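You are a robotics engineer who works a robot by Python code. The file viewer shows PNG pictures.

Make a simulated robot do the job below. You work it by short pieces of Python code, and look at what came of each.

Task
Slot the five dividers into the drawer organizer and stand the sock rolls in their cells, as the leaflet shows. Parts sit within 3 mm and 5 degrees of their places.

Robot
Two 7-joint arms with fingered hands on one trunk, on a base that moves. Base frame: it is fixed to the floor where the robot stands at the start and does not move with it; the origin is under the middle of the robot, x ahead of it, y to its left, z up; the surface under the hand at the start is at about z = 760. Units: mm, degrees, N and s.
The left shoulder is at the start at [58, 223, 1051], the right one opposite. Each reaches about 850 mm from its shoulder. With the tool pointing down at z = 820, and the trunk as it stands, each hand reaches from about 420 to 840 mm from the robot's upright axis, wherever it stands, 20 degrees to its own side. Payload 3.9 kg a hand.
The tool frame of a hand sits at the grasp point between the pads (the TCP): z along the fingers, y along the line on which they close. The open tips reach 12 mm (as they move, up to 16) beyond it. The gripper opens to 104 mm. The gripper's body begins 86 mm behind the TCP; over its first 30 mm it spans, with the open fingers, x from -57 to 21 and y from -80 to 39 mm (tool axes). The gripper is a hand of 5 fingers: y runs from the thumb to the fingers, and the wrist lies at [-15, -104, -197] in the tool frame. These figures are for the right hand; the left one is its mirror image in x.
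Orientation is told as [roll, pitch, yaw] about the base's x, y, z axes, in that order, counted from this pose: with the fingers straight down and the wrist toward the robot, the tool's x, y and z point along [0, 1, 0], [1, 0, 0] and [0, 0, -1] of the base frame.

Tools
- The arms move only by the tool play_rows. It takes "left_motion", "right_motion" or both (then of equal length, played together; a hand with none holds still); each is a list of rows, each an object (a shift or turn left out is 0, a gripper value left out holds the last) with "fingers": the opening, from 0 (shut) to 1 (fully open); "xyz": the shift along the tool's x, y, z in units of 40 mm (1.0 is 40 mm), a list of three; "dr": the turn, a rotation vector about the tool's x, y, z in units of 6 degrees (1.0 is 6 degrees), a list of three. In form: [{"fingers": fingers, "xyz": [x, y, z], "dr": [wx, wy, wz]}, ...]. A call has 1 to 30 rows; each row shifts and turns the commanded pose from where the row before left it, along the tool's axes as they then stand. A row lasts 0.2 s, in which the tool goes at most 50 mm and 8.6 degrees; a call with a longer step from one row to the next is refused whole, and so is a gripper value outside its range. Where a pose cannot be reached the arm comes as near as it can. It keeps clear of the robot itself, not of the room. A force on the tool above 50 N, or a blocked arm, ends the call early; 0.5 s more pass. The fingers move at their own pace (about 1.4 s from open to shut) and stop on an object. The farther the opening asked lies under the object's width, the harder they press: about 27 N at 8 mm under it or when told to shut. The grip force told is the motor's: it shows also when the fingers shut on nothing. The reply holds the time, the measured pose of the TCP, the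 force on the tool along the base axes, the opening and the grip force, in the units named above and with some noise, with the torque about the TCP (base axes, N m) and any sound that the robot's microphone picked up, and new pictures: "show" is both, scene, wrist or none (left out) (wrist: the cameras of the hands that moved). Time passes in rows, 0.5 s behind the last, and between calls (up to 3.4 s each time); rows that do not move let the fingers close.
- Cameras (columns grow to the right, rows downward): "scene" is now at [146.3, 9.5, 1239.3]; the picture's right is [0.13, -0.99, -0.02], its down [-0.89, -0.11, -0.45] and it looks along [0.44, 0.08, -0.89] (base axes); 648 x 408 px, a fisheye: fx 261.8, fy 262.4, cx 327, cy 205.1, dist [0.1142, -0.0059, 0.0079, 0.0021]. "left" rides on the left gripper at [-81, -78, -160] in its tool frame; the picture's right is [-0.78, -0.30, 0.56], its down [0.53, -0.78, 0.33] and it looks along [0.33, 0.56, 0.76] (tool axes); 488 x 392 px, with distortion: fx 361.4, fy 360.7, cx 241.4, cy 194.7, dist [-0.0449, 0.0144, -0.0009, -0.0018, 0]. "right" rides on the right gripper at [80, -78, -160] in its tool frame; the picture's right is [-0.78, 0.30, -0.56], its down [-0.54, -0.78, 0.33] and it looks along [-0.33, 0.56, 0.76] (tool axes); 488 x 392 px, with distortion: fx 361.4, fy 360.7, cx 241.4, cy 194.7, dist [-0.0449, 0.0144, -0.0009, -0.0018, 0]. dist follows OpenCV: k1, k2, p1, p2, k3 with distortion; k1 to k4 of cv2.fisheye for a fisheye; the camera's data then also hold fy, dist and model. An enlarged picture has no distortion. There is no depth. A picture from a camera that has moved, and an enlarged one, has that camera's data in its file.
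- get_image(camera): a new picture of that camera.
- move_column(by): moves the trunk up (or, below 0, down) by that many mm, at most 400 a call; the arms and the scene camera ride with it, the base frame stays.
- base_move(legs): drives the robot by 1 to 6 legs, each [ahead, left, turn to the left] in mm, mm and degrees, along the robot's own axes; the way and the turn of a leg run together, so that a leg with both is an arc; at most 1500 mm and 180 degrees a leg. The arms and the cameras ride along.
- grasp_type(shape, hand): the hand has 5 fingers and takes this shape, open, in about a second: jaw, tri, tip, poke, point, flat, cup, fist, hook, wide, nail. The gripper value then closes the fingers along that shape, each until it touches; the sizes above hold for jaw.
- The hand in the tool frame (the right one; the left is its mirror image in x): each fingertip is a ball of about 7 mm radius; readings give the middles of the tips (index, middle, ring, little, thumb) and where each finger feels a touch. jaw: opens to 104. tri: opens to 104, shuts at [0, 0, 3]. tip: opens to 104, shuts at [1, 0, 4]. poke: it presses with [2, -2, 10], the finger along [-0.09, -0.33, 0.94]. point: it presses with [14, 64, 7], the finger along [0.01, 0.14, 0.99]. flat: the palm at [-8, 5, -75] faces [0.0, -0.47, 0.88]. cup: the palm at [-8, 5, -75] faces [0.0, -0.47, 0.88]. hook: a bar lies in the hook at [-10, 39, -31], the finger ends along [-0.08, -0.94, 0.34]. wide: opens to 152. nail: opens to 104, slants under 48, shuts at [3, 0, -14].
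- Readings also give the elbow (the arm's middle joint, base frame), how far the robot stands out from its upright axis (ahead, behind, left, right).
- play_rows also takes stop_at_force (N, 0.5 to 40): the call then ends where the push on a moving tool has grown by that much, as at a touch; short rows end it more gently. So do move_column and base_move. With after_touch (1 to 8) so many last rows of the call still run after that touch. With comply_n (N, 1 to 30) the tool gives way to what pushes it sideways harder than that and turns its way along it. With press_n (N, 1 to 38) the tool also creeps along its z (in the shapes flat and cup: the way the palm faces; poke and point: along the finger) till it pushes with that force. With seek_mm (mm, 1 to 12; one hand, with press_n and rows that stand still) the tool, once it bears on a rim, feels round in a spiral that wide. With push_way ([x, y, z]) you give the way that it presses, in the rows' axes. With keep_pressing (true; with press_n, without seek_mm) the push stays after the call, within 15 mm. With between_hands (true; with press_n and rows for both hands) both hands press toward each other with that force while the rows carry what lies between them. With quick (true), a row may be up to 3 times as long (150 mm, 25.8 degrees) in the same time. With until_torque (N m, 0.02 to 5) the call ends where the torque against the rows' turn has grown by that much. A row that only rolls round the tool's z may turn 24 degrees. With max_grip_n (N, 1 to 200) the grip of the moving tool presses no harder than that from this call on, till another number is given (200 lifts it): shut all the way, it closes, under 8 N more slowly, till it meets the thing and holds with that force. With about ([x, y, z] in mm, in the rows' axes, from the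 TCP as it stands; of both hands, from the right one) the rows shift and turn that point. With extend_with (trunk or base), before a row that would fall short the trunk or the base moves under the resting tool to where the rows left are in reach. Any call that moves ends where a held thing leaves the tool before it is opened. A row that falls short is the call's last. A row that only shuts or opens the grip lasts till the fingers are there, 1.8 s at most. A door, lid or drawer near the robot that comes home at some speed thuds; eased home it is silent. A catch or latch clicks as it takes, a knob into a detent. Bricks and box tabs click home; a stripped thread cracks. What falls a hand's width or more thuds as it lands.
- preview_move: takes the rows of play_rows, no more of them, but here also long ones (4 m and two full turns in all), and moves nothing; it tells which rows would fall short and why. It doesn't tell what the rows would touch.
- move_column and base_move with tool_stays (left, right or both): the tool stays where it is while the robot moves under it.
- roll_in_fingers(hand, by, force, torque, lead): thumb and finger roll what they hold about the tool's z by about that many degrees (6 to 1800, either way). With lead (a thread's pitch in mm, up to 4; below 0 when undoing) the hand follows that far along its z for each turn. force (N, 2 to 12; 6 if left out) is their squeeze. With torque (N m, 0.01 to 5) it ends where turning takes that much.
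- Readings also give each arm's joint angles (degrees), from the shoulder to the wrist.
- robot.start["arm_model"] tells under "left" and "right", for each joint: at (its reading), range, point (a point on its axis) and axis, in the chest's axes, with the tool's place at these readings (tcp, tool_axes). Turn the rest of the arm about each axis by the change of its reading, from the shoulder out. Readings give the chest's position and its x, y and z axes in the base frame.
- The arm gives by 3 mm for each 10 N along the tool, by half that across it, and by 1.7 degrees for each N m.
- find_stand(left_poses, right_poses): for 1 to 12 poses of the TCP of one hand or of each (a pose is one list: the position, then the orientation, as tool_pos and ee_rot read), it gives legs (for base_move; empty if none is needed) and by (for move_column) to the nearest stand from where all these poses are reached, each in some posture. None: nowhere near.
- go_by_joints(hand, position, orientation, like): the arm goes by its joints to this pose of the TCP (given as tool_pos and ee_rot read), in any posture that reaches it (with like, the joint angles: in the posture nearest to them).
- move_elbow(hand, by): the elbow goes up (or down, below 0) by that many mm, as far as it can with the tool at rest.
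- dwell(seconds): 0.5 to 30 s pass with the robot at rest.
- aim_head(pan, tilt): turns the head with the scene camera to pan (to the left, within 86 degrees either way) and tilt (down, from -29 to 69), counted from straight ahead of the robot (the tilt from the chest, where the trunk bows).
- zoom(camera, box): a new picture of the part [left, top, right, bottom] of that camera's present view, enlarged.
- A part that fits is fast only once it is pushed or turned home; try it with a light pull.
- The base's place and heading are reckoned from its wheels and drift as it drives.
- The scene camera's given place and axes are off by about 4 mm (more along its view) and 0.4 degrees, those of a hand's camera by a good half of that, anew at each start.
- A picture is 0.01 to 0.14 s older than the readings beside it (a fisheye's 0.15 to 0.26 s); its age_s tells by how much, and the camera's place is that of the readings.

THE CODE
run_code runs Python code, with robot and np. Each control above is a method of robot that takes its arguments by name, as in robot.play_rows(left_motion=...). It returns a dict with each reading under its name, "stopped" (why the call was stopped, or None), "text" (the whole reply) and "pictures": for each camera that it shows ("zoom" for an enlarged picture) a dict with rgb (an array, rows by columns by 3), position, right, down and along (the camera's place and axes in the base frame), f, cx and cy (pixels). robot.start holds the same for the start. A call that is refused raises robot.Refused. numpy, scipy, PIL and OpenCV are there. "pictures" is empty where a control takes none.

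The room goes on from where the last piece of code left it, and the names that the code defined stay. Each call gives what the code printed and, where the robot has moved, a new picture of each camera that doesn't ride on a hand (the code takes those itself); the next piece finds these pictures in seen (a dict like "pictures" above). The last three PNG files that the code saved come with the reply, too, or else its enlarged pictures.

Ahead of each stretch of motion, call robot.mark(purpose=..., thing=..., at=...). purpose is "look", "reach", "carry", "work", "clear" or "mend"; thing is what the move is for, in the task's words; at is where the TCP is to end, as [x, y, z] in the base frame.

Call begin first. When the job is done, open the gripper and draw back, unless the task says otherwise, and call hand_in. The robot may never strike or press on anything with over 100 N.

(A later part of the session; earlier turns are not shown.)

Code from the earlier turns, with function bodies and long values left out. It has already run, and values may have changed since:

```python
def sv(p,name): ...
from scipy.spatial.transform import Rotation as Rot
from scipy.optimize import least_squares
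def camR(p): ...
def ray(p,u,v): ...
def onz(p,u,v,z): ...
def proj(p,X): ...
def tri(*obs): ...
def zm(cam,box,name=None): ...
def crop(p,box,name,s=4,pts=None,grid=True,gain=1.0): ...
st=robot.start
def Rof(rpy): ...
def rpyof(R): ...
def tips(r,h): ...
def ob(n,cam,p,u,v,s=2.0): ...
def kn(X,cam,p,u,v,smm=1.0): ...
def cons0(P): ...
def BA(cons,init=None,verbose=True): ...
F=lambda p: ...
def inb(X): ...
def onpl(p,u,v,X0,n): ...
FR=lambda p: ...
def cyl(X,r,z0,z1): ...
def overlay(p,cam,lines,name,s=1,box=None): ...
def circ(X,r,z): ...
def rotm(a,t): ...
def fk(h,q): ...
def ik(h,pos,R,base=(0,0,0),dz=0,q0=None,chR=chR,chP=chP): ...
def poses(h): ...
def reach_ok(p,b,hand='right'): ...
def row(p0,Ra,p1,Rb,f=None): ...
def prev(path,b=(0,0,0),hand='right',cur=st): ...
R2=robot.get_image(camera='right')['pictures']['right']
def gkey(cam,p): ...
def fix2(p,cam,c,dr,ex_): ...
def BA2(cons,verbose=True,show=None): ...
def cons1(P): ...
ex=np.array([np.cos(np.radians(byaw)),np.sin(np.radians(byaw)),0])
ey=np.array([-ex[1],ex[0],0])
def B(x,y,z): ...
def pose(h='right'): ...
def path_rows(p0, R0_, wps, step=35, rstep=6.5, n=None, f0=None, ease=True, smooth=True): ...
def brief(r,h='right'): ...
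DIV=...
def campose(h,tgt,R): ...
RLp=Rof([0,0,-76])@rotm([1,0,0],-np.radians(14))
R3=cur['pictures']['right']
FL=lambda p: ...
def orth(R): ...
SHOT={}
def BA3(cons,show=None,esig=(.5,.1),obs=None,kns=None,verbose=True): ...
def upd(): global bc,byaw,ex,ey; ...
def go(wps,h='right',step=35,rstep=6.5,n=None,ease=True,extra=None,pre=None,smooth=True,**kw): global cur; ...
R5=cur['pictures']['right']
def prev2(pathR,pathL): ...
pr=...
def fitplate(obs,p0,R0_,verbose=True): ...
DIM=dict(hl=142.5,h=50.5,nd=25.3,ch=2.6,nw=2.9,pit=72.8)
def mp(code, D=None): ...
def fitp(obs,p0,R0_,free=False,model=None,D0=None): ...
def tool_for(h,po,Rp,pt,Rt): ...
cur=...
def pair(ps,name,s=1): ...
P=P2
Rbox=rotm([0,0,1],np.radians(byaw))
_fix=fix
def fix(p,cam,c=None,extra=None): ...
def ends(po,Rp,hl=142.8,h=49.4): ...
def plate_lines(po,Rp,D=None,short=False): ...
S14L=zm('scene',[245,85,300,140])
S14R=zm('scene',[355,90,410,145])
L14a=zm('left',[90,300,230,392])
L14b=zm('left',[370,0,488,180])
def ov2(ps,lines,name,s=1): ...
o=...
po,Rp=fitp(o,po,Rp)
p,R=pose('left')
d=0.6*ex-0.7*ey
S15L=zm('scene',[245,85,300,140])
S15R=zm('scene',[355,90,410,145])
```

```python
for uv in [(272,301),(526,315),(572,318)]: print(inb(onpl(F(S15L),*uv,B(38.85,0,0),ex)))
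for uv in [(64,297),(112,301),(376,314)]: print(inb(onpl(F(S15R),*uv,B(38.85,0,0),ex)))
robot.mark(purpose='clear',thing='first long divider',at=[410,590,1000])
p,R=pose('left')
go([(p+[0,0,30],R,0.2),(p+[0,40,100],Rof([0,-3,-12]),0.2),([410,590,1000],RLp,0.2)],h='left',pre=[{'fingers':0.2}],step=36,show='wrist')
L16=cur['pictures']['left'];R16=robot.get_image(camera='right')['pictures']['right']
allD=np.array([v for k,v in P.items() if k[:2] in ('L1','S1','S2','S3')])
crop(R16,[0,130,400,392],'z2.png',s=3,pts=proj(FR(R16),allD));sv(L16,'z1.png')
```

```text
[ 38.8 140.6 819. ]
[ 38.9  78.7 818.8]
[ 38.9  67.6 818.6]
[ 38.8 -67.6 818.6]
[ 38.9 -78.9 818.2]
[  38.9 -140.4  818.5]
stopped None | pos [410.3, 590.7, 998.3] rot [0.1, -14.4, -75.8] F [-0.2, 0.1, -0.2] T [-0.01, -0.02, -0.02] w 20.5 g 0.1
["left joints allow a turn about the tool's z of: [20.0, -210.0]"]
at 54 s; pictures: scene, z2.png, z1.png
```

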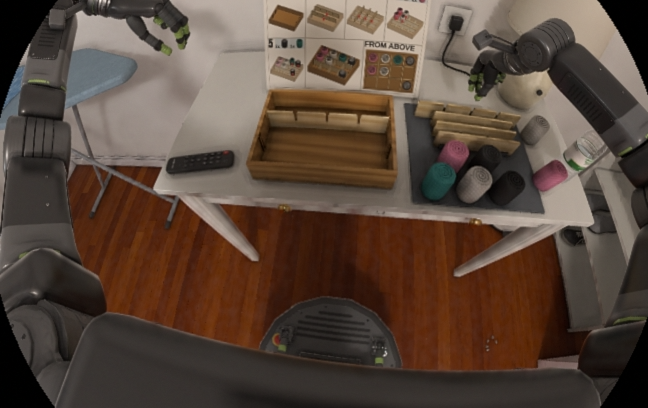

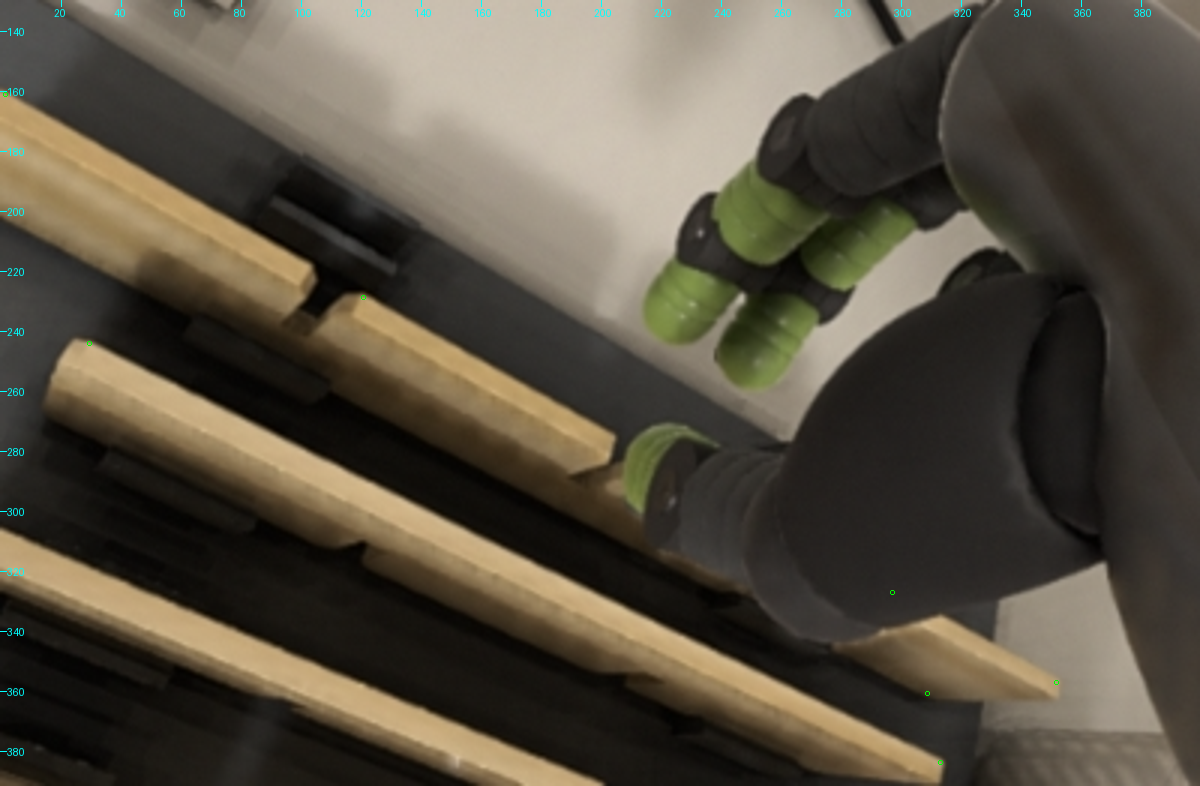

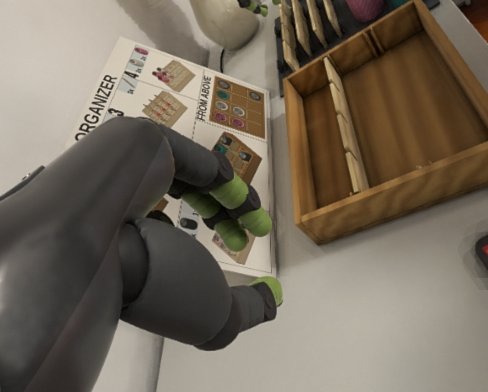

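```python
g=DIV['L1']+ey*18+ex*1.3;Rg=Rof([0,0,1.7]);g[2]=805
robot.mark(purpose='reach',thing='second long divider',at=[float(x) for x in g])
go([([g[0],g[1],832],Rg,0.13)],step=14,n=3,ease=False)
go([(g,Rg,0.13)],step=5,ease=False,stop_at_force=4,show='wrist');print(cur['right_fingertips'],cur.get('right_touch'))
L4=zm('left',[235,0,335,80],'z1.png');R4=zm('right',[150,200,300,320],'z2.png')
```

```text
stopped None | pos [496.0, -57.8, 830.9] rot [-0.1, -0.3, 1.6] F [0.4, 0.4, -0.2] T [0.0, -0.02, 0.01] w 12.8 g 0.1
["right joints allow a turn about the tool's z of: [110.0, -80.0]"]
stopped None | pos [496.6, -55.2, 807.2] rot [-0.2, 0.3, 1.5] F [0.4, -0.2, -0.8] T [-0.02, 0.02, -0.01] w 12.8 g 0.1
["right joints allow a turn about the tool's z of: [110.0, -80.0]"]
[[8.1, 14.2, 4.3], [-8.9, 13.9, 4.4], [-25.3, -6.8, -54.5], [-37.3, -7.6, -61.6], [-0.6, -15.3, 3.1]] None
at 57 s; pictures: scene, z1.png, z2.png
```

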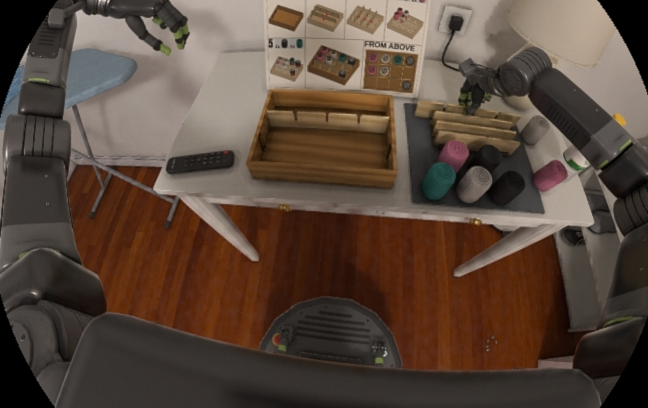

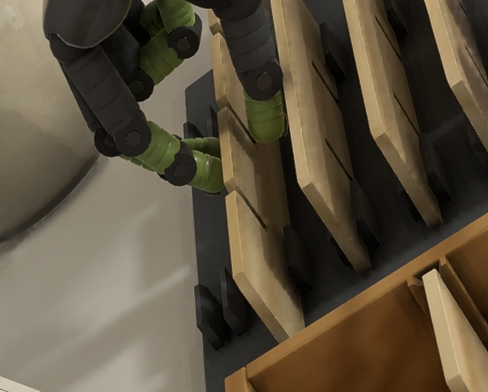

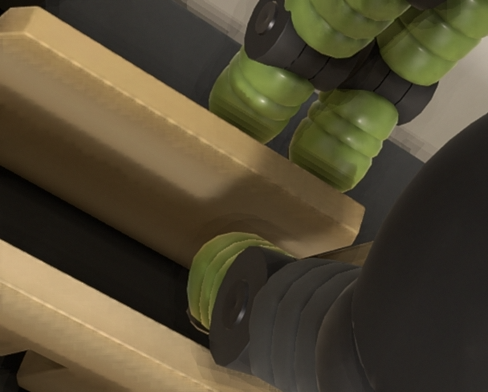

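```python
cur=robot.play_rows(right_motion=[{'xyz':[0,0.02,0.075]},{'xyz':[0,0,0]},{'fingers':0.0},{'fingers':0.0}],max_grip_n=9);brief(cur);print(cur['right_fingertips'],cur.get('right_touch'))
t=cur.get('right_touch')
if t and t[0] and t[1] and t[4]:
    p,R=pose();p_g,R_g_=p.copy(),R.copy()
    tgt=B(-36.55,18,880)
    robot.mark(purpose='carry',thing='second long divider into the near guides',at=[float(tgt[0]),float(tgt[1]),807])
    go([(p+[0,0,24],R)],step=8,show='wrist');print(cur['right_fingertips'],cur.get('right_touch'))
    R17=cur['pictures']['right'];L17=zm('left',[235,0,335,80]);S17=zm('scene',[405,80,525,135])
    p,R=pose();rel=(R_g_.T@(DIV['L1']-p_g),R_g_.T@rotm([0,0,1],np.radians(1.7)));po,Rp=p+R@rel[0],R@rel[1]
    overlay(R17,'right',plate_lines(po,Rp),'z1.png',s=2);overlay(L17,'left',plate_lines(po,Rp),'z2.png',s=2);overlay(S17,'scene',plate_lines(po,Rp),'z3.png',s=2,box=[0,150,648,500])
```

```text
stopped None | pos [497.5, -55.1, 803.1] rot [-0.1, 0.3, 1.5] F [-0.5, 0.7, 0.7] T [0.03, -0.02, 0.01] w 0.3 g 9.1
["right joints allow a turn about the tool's z of: [110.0, -80.0]"]
[[8.2, 6.1, 5.3], [-9.6, 6.6, 2.2], [-25.9, -6.9, -61.3], [-36.0, -8.8, -66.9], [0.0, -8.6, 2.9]] [[8.3, 1.0, 3.8], [-9.7, 2.2, 2.4], None, None, [-0.2, -2.2, 2.9]]
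stopped None | pos [497.1, -53.7, 827.1] rot [-0.1, 0.3, 1.6] F [0.0, -0.7, -1.0] T [0.0, 0.02, 0.01] w 0.0 g 9.3
["right joints allow a turn about the tool's z of: [110.0, -80.0]"]
[[8.9, 6.3, 3.8], [-9.6, 6.6, 2.2], [-25.2, -4.9, -64.7], [-37.2, -5.5, -69.9], [0.0, -8.6, 2.9]] [[8.5, 1.4, 4.3], [-9.0, 2.1, 2.6], None, None, [0.2, -3.3, 2.3]]
at 60 s; pictures: scene, z1.png, z2.png, z3.png
```

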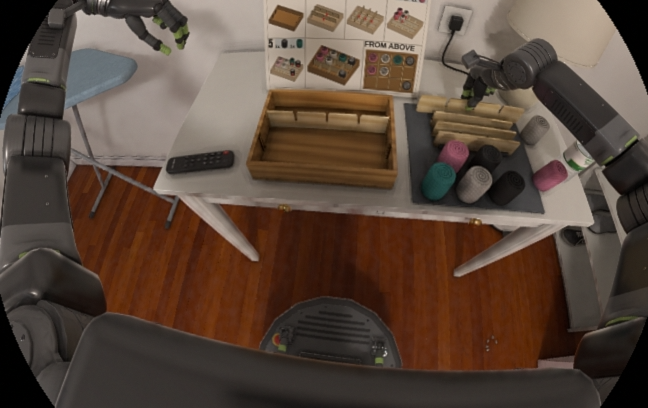

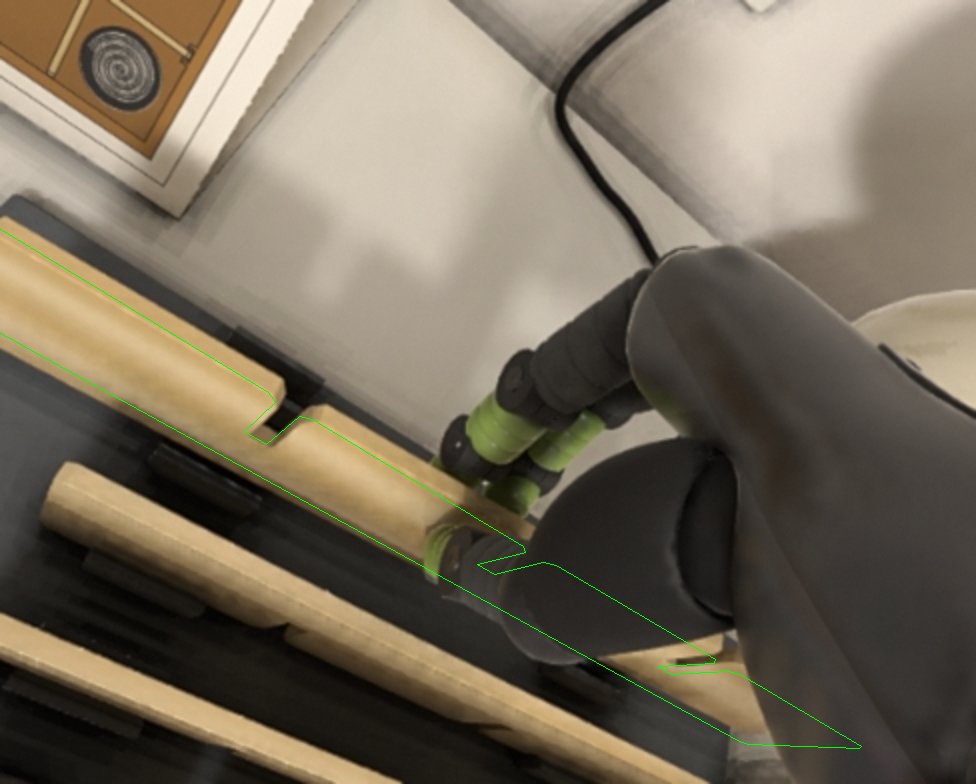

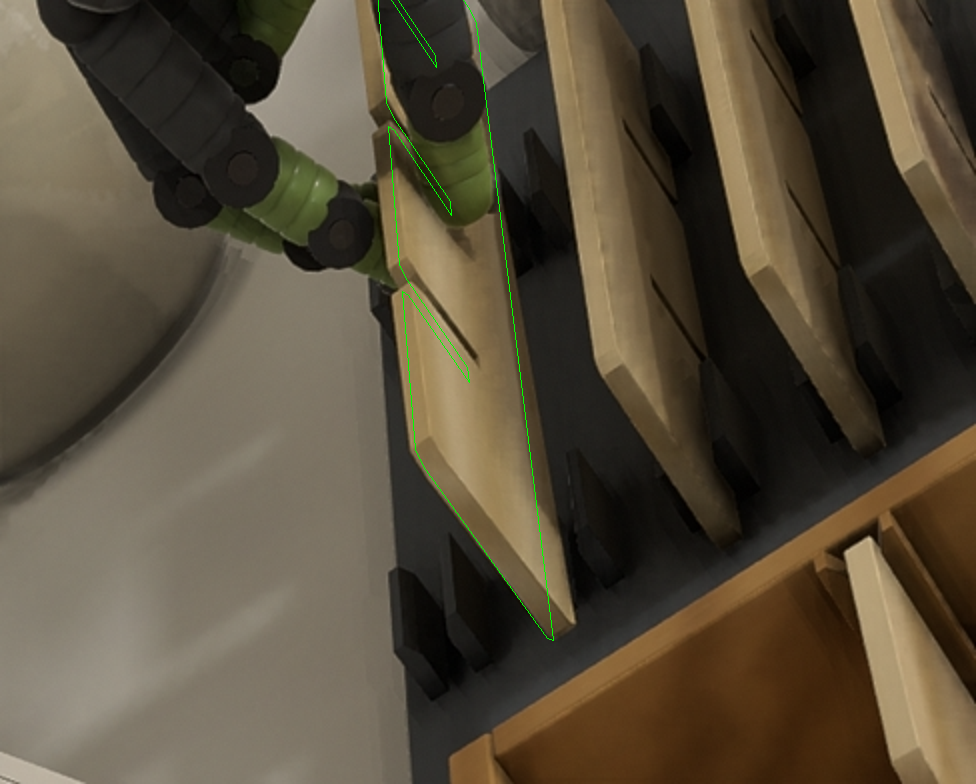

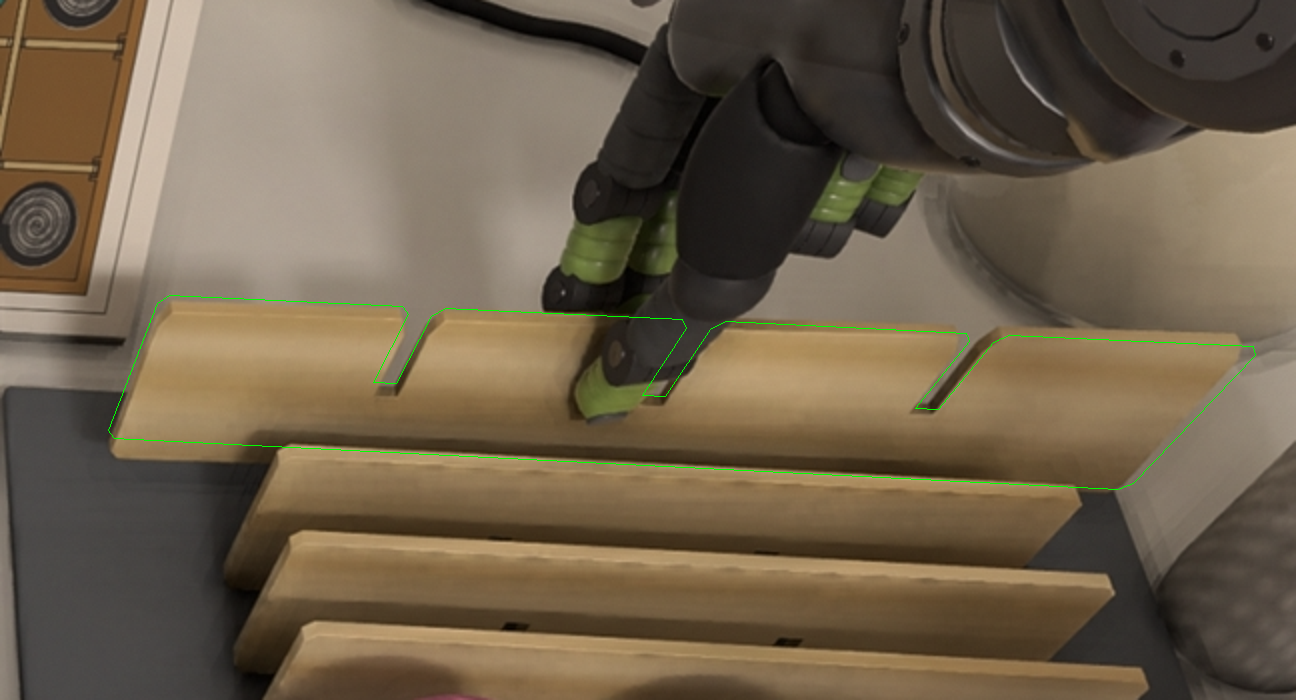

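```python
o=[('scene',S17,'fTl',86,300),('scene',S17,'nb1l',187,347),('scene',S17,'nb1r',198,347.5),('scene',S17,'nb3l',455,356),('scene',S17,'fTr',618,316.5),('scene',S17,'nBl',58,379),('scene',S17,'ft3r',499,313.5),
('left',L17,'fTl',205,225),('left',L17,'nTl',214,218),('left',L17,'nb1l',239.5,183),('left',L17,'nBl',286,311),('right',R17,'ft1r',163,202),('right',R17,'nb1r',136,222)]
po,Rp=fitp(o,po,Rp)
tl_,Rr=tool_for('right',po,Rp,B(-36.55,0,819.2+49.1+11),Rbox);print(tl_,rpyof(Rr))
p,R=pose();rel=(R.T@(po-p),R.T@Rp)
go([(p+[-2,2,50],R),([445,90,896],Rr),([375,225,894],Rr),(tl_+[0,-6,8],Rr),(tl_,Rr)],step=30,show='wrist');print(cur['right_fingertips'],cur.get('right_touch'))
p,R=pose();po,Rp=p+R@rel[0],R@rel[1];ends(po,Rp,143.2,49.1)
R18=cur['pictures']['right'];L18a=zm('left',[350,100,460,215]);L18b=zm('left',[330,10,430,100]);S18L=zm('scene',[240,95,300,160]);S18R=zm('scene',[355,100,415,165])
ov2([(S18L,'scene'),(S18R,'scene')],plate_lines(po,Rp),'z1.png');ov2([(L18a,'left'),(L18b,'left')],plate_lines(po,Rp),'z2.png');overlay(R18,'right',plate_lines(po,Rp),'z3.png',s=2)
```

```text
origin [496.7 -73.1 837.8] rpy [0.67 2.09 3.44] res [0.1, -1.9, 0.7, -0.8, 0.8, -0.8, 0.1, 0.1, -0.4, 0.1, 0.5, -1.9, 0.0, -0.7, -0.2, 0.5, 0.5, 0.0, 0.6, 2.0, 0.9, 0.4, -1.2, 1.5, -2.0, 2.6]
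[342.68962872 302.16767707 868.43940865] [-0.70131888 -1.80569581 -0.0439748 ]
stopped None | pos [345.1, 298.8, 868.9] rot [-0.4, -1.7, 0.3] F [0.1, -0.2, -0.3] T [0.02, 0.01, -0.02] w 0.0 g 8.5
["right joints allow a turn about the tool's z of: [80.0, -170.0]"]
[[8.9, 6.3, 3.8], [-8.0, 6.8, 3.6], [-25.2, -4.9, -64.7], [-37.2, -5.5, -69.9], [0.0, -8.6, 2.9]] [[9.1, 1.6, 4.5], [-8.1, 1.7, 3.6], None, None, [-0.1, -2.9, 3.5]]
bottom L [-35.1 139.9 831.3] bottom R [ -33.3 -146.4  829.8] top c [-34.1  -3.5 879.7]
at 64 s; pictures: scene, z1.png, z2.png, z3.png
```

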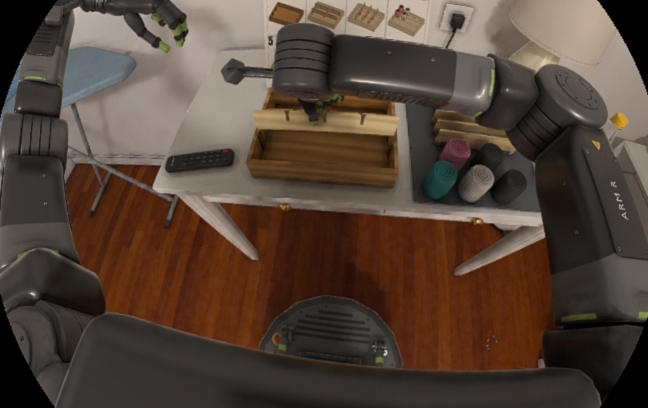

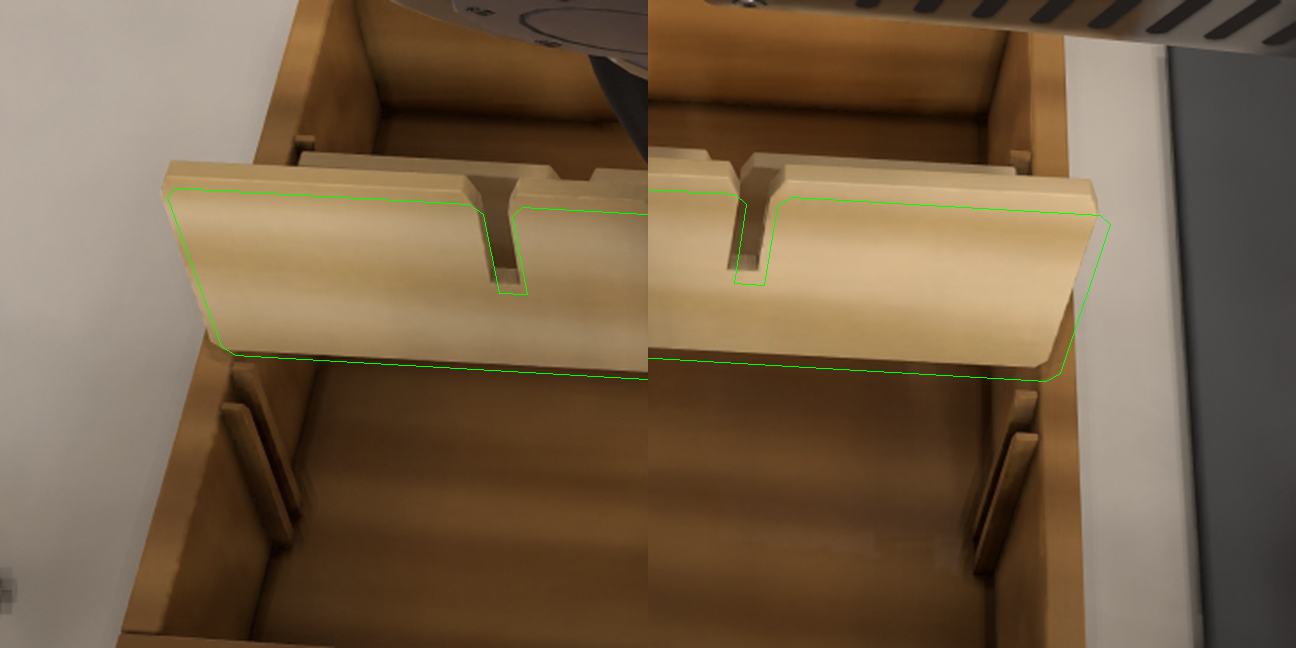

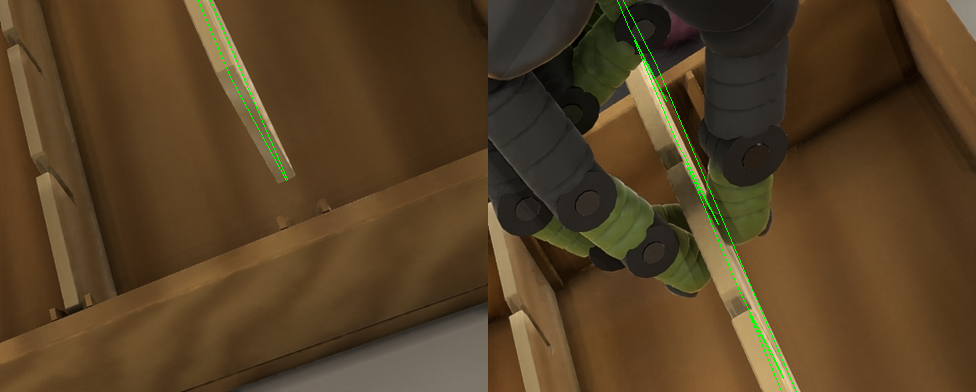

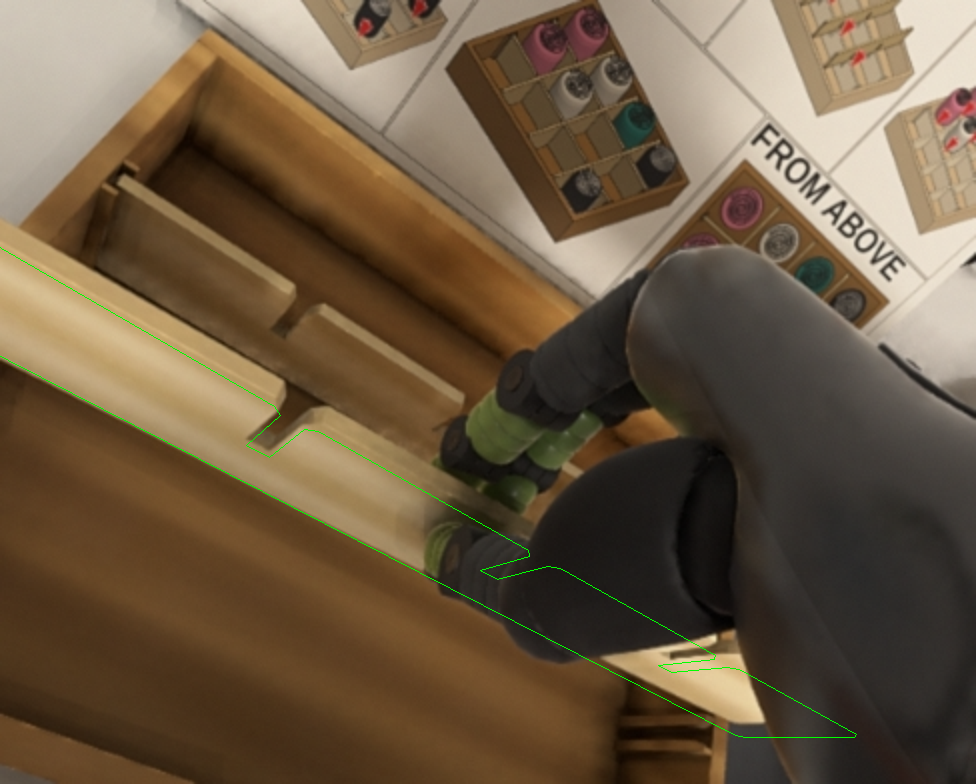

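```python
def fitj(obs,box,p0,R0_,model=None,D=None,PB=None):
    model=model or mp;D=D or DIM;PB=PB or P
    cams=sorted({o[0] for o in obs+box})
    def res(x):
        R=Rot.from_rotvec(np.radians(x[3:6])).as_matrix()@R0_;r=[];cache={}
        def g(cam,p):
            if id(p) not in cache: i=cams.index(cam);cache[id(p)]=_fix(p,cam,None,x[6+6*i:12+6*i])
            return cache[id(p)]
        for cam,p,c,u,v in obs:
            q=g(cam,p);W=x[:3]+R@np.array(model(c,D));r+=list((proj(q,W)[0]-[u,v])*((W-q['position'])@q['along'])/p['f']/0.5)
        for cam,p,c,u,v in box:
            q=g(cam,p);W=PB[c];r+=list((proj(q,W)[0]-[u,v])*((W-q['position'])@q['along'])/p['f']/0.5)
        return np.concatenate([r,(x[6:].reshape(-1,6)/[.6,.6,.6,.12,.12,.12]).ravel()])
    s=least_squares(res,np.concatenate([p0,np.zeros(3+6*len(cams))]),loss='soft_l1',f_scale=1.5);R=Rot.from_rotvec(np.radians(s.x[3:6])).as_matrix()@R0_
    rr=res(s.x);al=obs+box
    for i,cam in enumerate(cams):
        for o in al:
            if o[0]==cam: SHOT[(cam,)+tuple(np.array(o[1]['position'],float).round(1))]=s.x[6+6*i:12+6*i]
    print('origin',s.x[:3].round(1),'rpy',Rot.from_matrix(R).as_euler('xyz',degrees=True).round(2),'rms mm',round(float(np.sqrt(np.mean(rr[:2*len(al)]**2))*.5),2),[(al[i//2][0],al[i//2][2],round(float(rr[i])*.5,1)) for i in range(2*len(al)) if abs(rr[i])>2])
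    print({c:s.x[6+6*i:12+6*i].round(2).tolist() for i,c in enumerate(cams)})
    return s.x[:3],R
def L(cam,p,d): return [(cam,p,k,*v) for k,v in d.items()]
o=L('scene',S18L,dict(fTl=(169,160),nb1l=(491,282),nb1r=(520,284),ft1l=(465,175),ft1r=(518,178),nBl=(222,350),nVl=(210,340)))+L('scene',S18R,dict(ft3l=(82,161),ft3r=(138,165),nb3l=(79,269),nb3r=(110,271),fTr=(441,179),nBr=(387,367),nVr=(400,359)))\
 +L('left',L18a,dict(fTl=(215,71),nTl=(232,64),fVl=(278,181),nVl=(295,175)))+L('left',L18b,dict(ft1l=(244,318),nt1l=(262,311),ft2l=(180,169),nt2l=(195,164)))+L('right',R18,dict(ft1l=(142,191),ft1r=(163,203),nb1l=(124,219),nb1r=(136,225),nBr=(367,361)))
b=L('scene',S18L,dict(gLn1=(251,364),gLn0=(240,402),gLf1=(314,135),boxNLi=(164,633)))+L('scene',S18R,dict(gRn1=(369,391),gRn0=(369,433),gRf1=(364,150)))+L('left',L18a,dict(gLn1=(277,217),gLn0=(318,200),gLf1=(49,311),gLf0=(82,296)))+L('left',L18b,dict(gRn0=(196,72)))+L('right',R18,dict(boxFL=(105,14.5),boxFLi=(108.5,29),gLf1=(68,83.5),gLf0=(59,96)))
po,Rp=fitj(o,b,po,Rp);ends(po,Rp,143.2,49.1)
```

```text
origin [345.4 281.5 881.1] rpy [1.14 0.59 3.38] rms mm 0.43 [('left', 'ft2l', -1.1), ('left', 'nt2l', -1.0), ('left', 'gRn0', 1.3), ('left', 'gRn0', 1.5)]
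{'left': [0.36, -0.47, -0.1, 0.08, -0.04, 0.07], 'right': [-0.26, 0.75, -0.12, 0.16, -0.03, 0.0], 'scene': [-0.36, 0.12, 0.21, 0.02, 0.02, 0.08]}
bottom L [-37.1 142.6 834.9] bottom R [ -29.1 -143.6  829.2] top c [-32.6  -1.5 881.1]
at 64 s; pictures: none, as the robot has not moved
```

```python
def align(h,po,Rp,pt,Rt,n=3):
    t,Rr=tool_for(h,po,Rp,pt,Rt);p,R=pose(h);rel=(R.T@(po-p),R.T@Rp);print('cmd',t.round(1),rpyof(Rr).round(2))
    go([(t,Rr)],h=h,n=n,ease=False,stop_at_force=3,show='wrist');print(cur[h+'_fingertips'],cur.get(h+'_touch'))
    p,R=pose(h);return p+R@rel[0],R@rel[1]
po,Rp=align('right',po,Rp,B(-36.55,0,819.2+49.1+3.5),Rbox);ends(po,Rp,143.2,49.1)
R18=cur['pictures']['right'];L18a=zm('left',[370,120,450,190]);L18b=zm('left',[335,15,415,85]);S18L=zm('scene',[240,100,300,160]);S18R=zm('scene',[355,105,415,165])
ov2([(S18L,'scene'),(S18R,'scene')],plate_lines(po,Rp),'z1.png');ov2([(L18a,'left'),(L18b,'left')],plate_lines(po,Rp),'z2.png',s=1)
```

```text
cmd [341.7 299.9 859.3] [-1.51 -2.35 -1.26]
stopped None | pos [339.1, 303.4, 859.1] rot [-1.6, -2.8, -1.3] F [-0.4, 0.3, 0.1] T [-0.01, -0.02, 0.0] w 0.0 g 8.8
["right joints allow a turn about the tool's z of: [80.0, -170.0]"]
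[[8.9, 6.3, 3.8], [-8.0, 6.8, 3.6], [-25.2, -4.9, -64.7], [-37.2, -5.5, -69.9], [0.0, -8.6, 2.9]] [[9.1, 0.6, 4.4], [-7.8, 2.2, 3.9], None, None, [0.3, -3.8, 2.6]]
bottom L [-38.6 146.7 822.3] bottom R [ -38.8 -139.7  822.9] top c [-39.1   3.6 871.7]
at 65 s; pictures: scene, z1.png, z2.png
```

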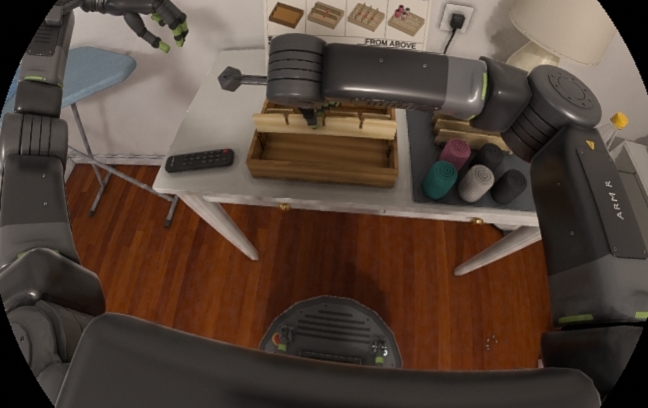

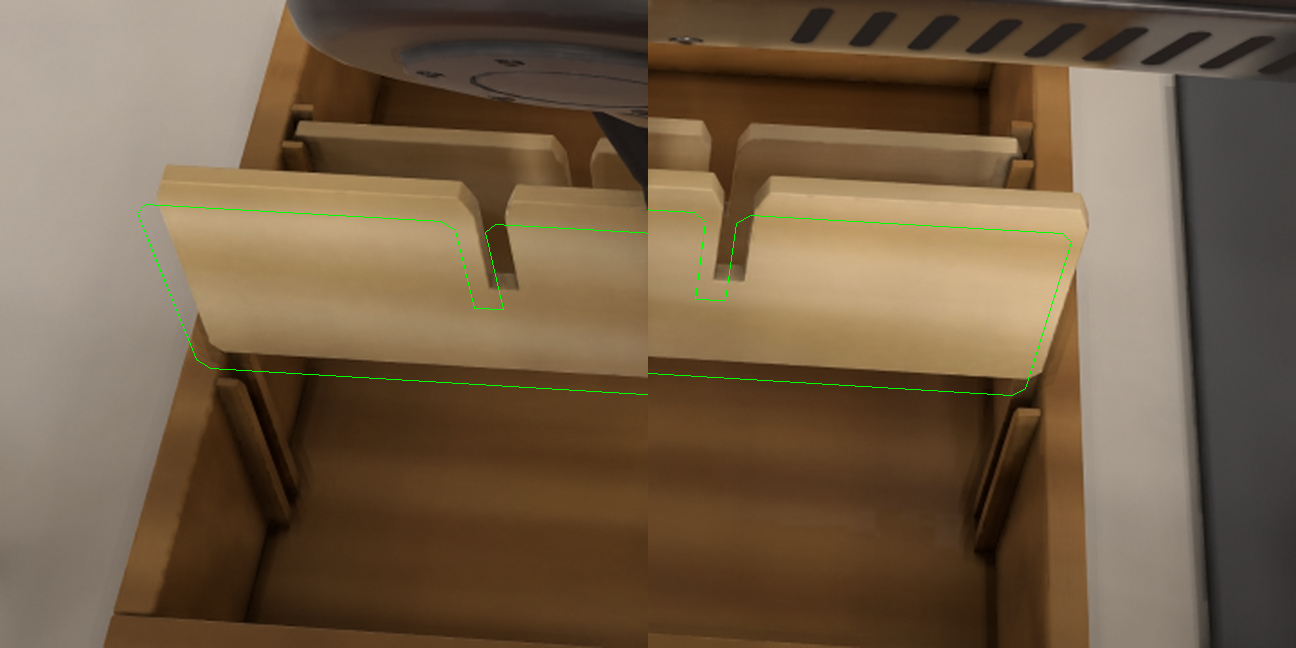

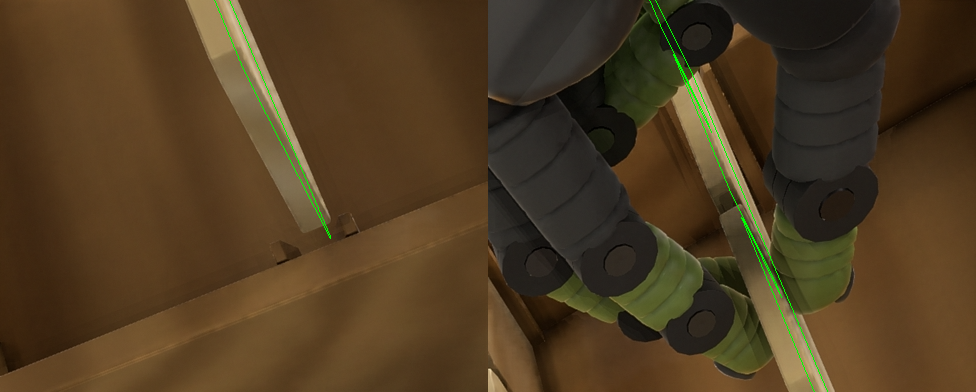

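```python
r=robot.get_image(camera='right');print(r.keys());print(r.get('right_tool_pos'),r.get('t'),r['text'][:300]);R18=r['pictures']['right'];print(R18['position'],cur['pictures']['right']['position'])
L18a=zm('left',[370,120,450,190]);L18b=zm('left',[335,15,415,85]);S18L=zm('scene',[240,100,300,160]);S18R=zm('scene',[355,105,415,165])
ov2([(S18L,'scene'),(S18R,'scene')],plate_lines(po,Rp),'z1.png');ov2([(L18a,'left'),(L18b,'left')],plate_lines(po,Rp),'z2.png',s=1);overlay(R18,'right',plate_lines(po,Rp),'z3.png',s=2)
print(cur['chest position'],cur['chest axes'],S18L['position'],cur['right_joint angles'],cur['right_elbow'])
```

```text
dict_keys(['stopped', 'text', 'taken', 'pictures'])
None None taken
[ 258.   387.5 1014.7] [ 258.   387.5 1014.7]
[-146.1, 220.2, 1055.8] [[0.9853, -0.0047, -0.1707], [0.0043, 1.0, -0.0023], [0.1707, 0.0015, 0.9853]] [ -18.8  229.9 1237.8] [99.5, 4.0, -88.9, 97.1, 50.2, -94.7, 91.6] [220.5, -10.9, 1048.4]
at 65 s; pictures: z1.png, z2.png, z3.png
```

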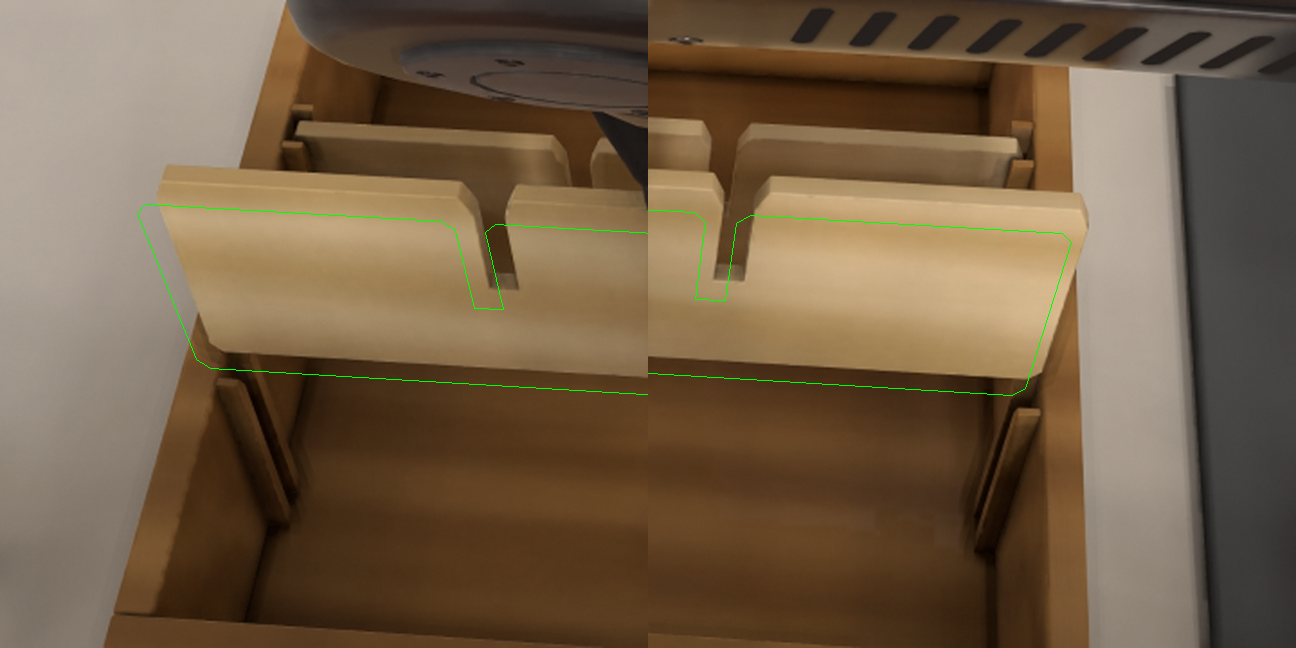

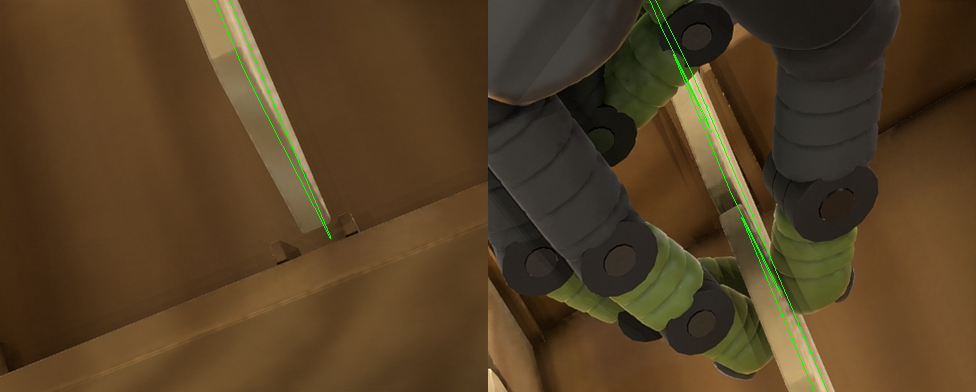

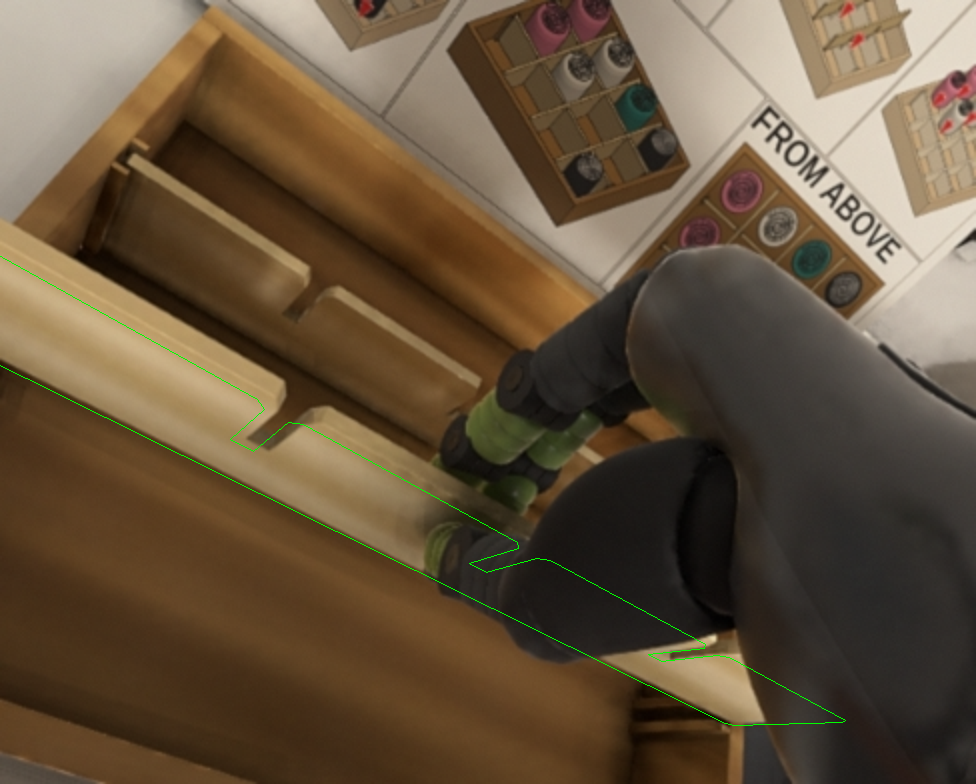

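```python
def chk(pic,pos,rot,h='right'):
    R=Rof(rot);print((R.T@(np.array(pic['position'])-pos)).round(1),(camR(pic)@R).round(3)[2],(camR(pic)@R).round(3)[0])
chk(pr,st['right_tool_pos'],st['right_ee_rot']);chk(R2,[226.1,29.6,991.9],[0.1,0.1,-0.3]);chk(R3,[522.7,-37.5,851.8],[-0.2,0.1,1.3]);chk(R5,[415.1,324.1,870.7],[-0.2,0.2,1.7])
chk(R17,[497.1,-53.7,827.1],[-0.1,0.3,1.6]);chk(o[-1][1],[345.1,298.8,868.9],[-0.4,-1.7,0.3]);chk(R18,cur['right_tool_pos'],cur['right_ee_rot'])
for p_ in (o[-1][1],R18,S18L,L18a): print(p_['age_s'])
```

```text
Traceback (most recent call last):
  File "code70", line 4, in <module>
    chk(pr,st['right_tool_pos'],st['right_ee_rot']);chk(R2,[226.1,29.6,991.9],[0.1,0.1,-0.3]);chk(R3,[522.7,-37.5,851.8],[-0.2,0.1,1.3]);chk(R5,[415.1,324.1,870.7],[-0.2,0.2,1.7])
    ~~~^^^^^^^^^^^^^^^^^^^^^^^^^^^^^^^^^^^^^^^^^^^^
  File "code70", line 3, in chk
    R=Rof(rot);print((R.T@(np.array(pic['position'])-pos)).round(1),(camR(pic)@R).round(3)[2],(camR(pic)@R).round(3)[0])
                                    ~~~^^^^^^^^^^^^
TypeError: list indices must be integers or slices, not str
at 65 s; pictures: none, as the robot has not moved
```

```python
chk(R2,[226.1,29.6,991.9],[0.1,0.1,-0.3]);chk(R3,[522.7,-37.5,851.8],[-0.2,0.1,1.3]);chk(R5,[415.1,324.1,870.7],[-0.2,0.2,1.7])
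chk(R17,[497.1,-53.7,827.1],[-0.1,0.3,1.6]);chk(o[-1][1],[345.1,298.8,868.9],[-0.4,-1.7,0.3]);chk(R18,cur['right_tool_pos'],cur['right_ee_rot'])
for p_ in (o[-1][1],R18,S18L,L18a): print(p_['age_s'])
```

```text
[  78.3  -77.4 -162. ] [-0.335  0.557  0.76 ] [-0.775  0.295 -0.558]
[  80.5  -78.3 -160.4] [-0.333  0.557  0.761] [-0.776  0.296 -0.557]
[  78.8  -78.8 -161.1] [-0.333  0.556  0.761] [-0.775  0.299 -0.557]
[  78.6  -77.1 -161.1] [-0.334  0.555  0.762] [-0.777  0.296 -0.556]
[  79.9  -76.9 -160.3] [-0.335  0.555  0.761] [-0.776  0.296 -0.557]
[  77.8  -75.3 -161.7] [-0.334  0.553  0.763] [-0.777  0.297 -0.556]
0.029
0.028
0.228
0.048
at 65 s; pictures: none, as the robot has not moved
```

```python
cur=robot.dwell(seconds=0.5);brief(cur)
R18=robot.get_image(camera='right')['pictures']['right'];chk(R18,cur['right_tool_pos'],cur['right_ee_rot']);print(R18['position'])
L18a=zm('left',[370,120,450,190]);L18b=zm('left',[335,15,415,85]);S18L=zm('scene',[240,100,300,160]);S18R=zm('scene',[355,105,415,165])
allP=np.array([v for k,v in P.items() if k.startswith(('box','g')) and not k.startswith('grey')])
pair([(S18L,'scene'),(S18R,'scene')],'z1.png');crop(L18a,[0,0,488,392],'z2.png',s=2,pts=proj(FL(L18a),allP));crop(L18b,[0,0,488,392],'z3.png',s=2,pts=proj(FL(L18b),allP))
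```

```text
stopped None | pos [339.0, 303.3, 859.1] rot [-1.5, -2.5, -1.2] F [0.2, 0.4, 0.1] T [-0.01, -0.01, -0.01] w 0.0 g 9.0
[  78.1  -76.  -161.2] [-0.336  0.556  0.76 ] [-0.776  0.294 -0.558]
[ 257.9  387.3 1014.7]
at 66 s; pictures: scene, z1.png, z2.png, z3.png
```

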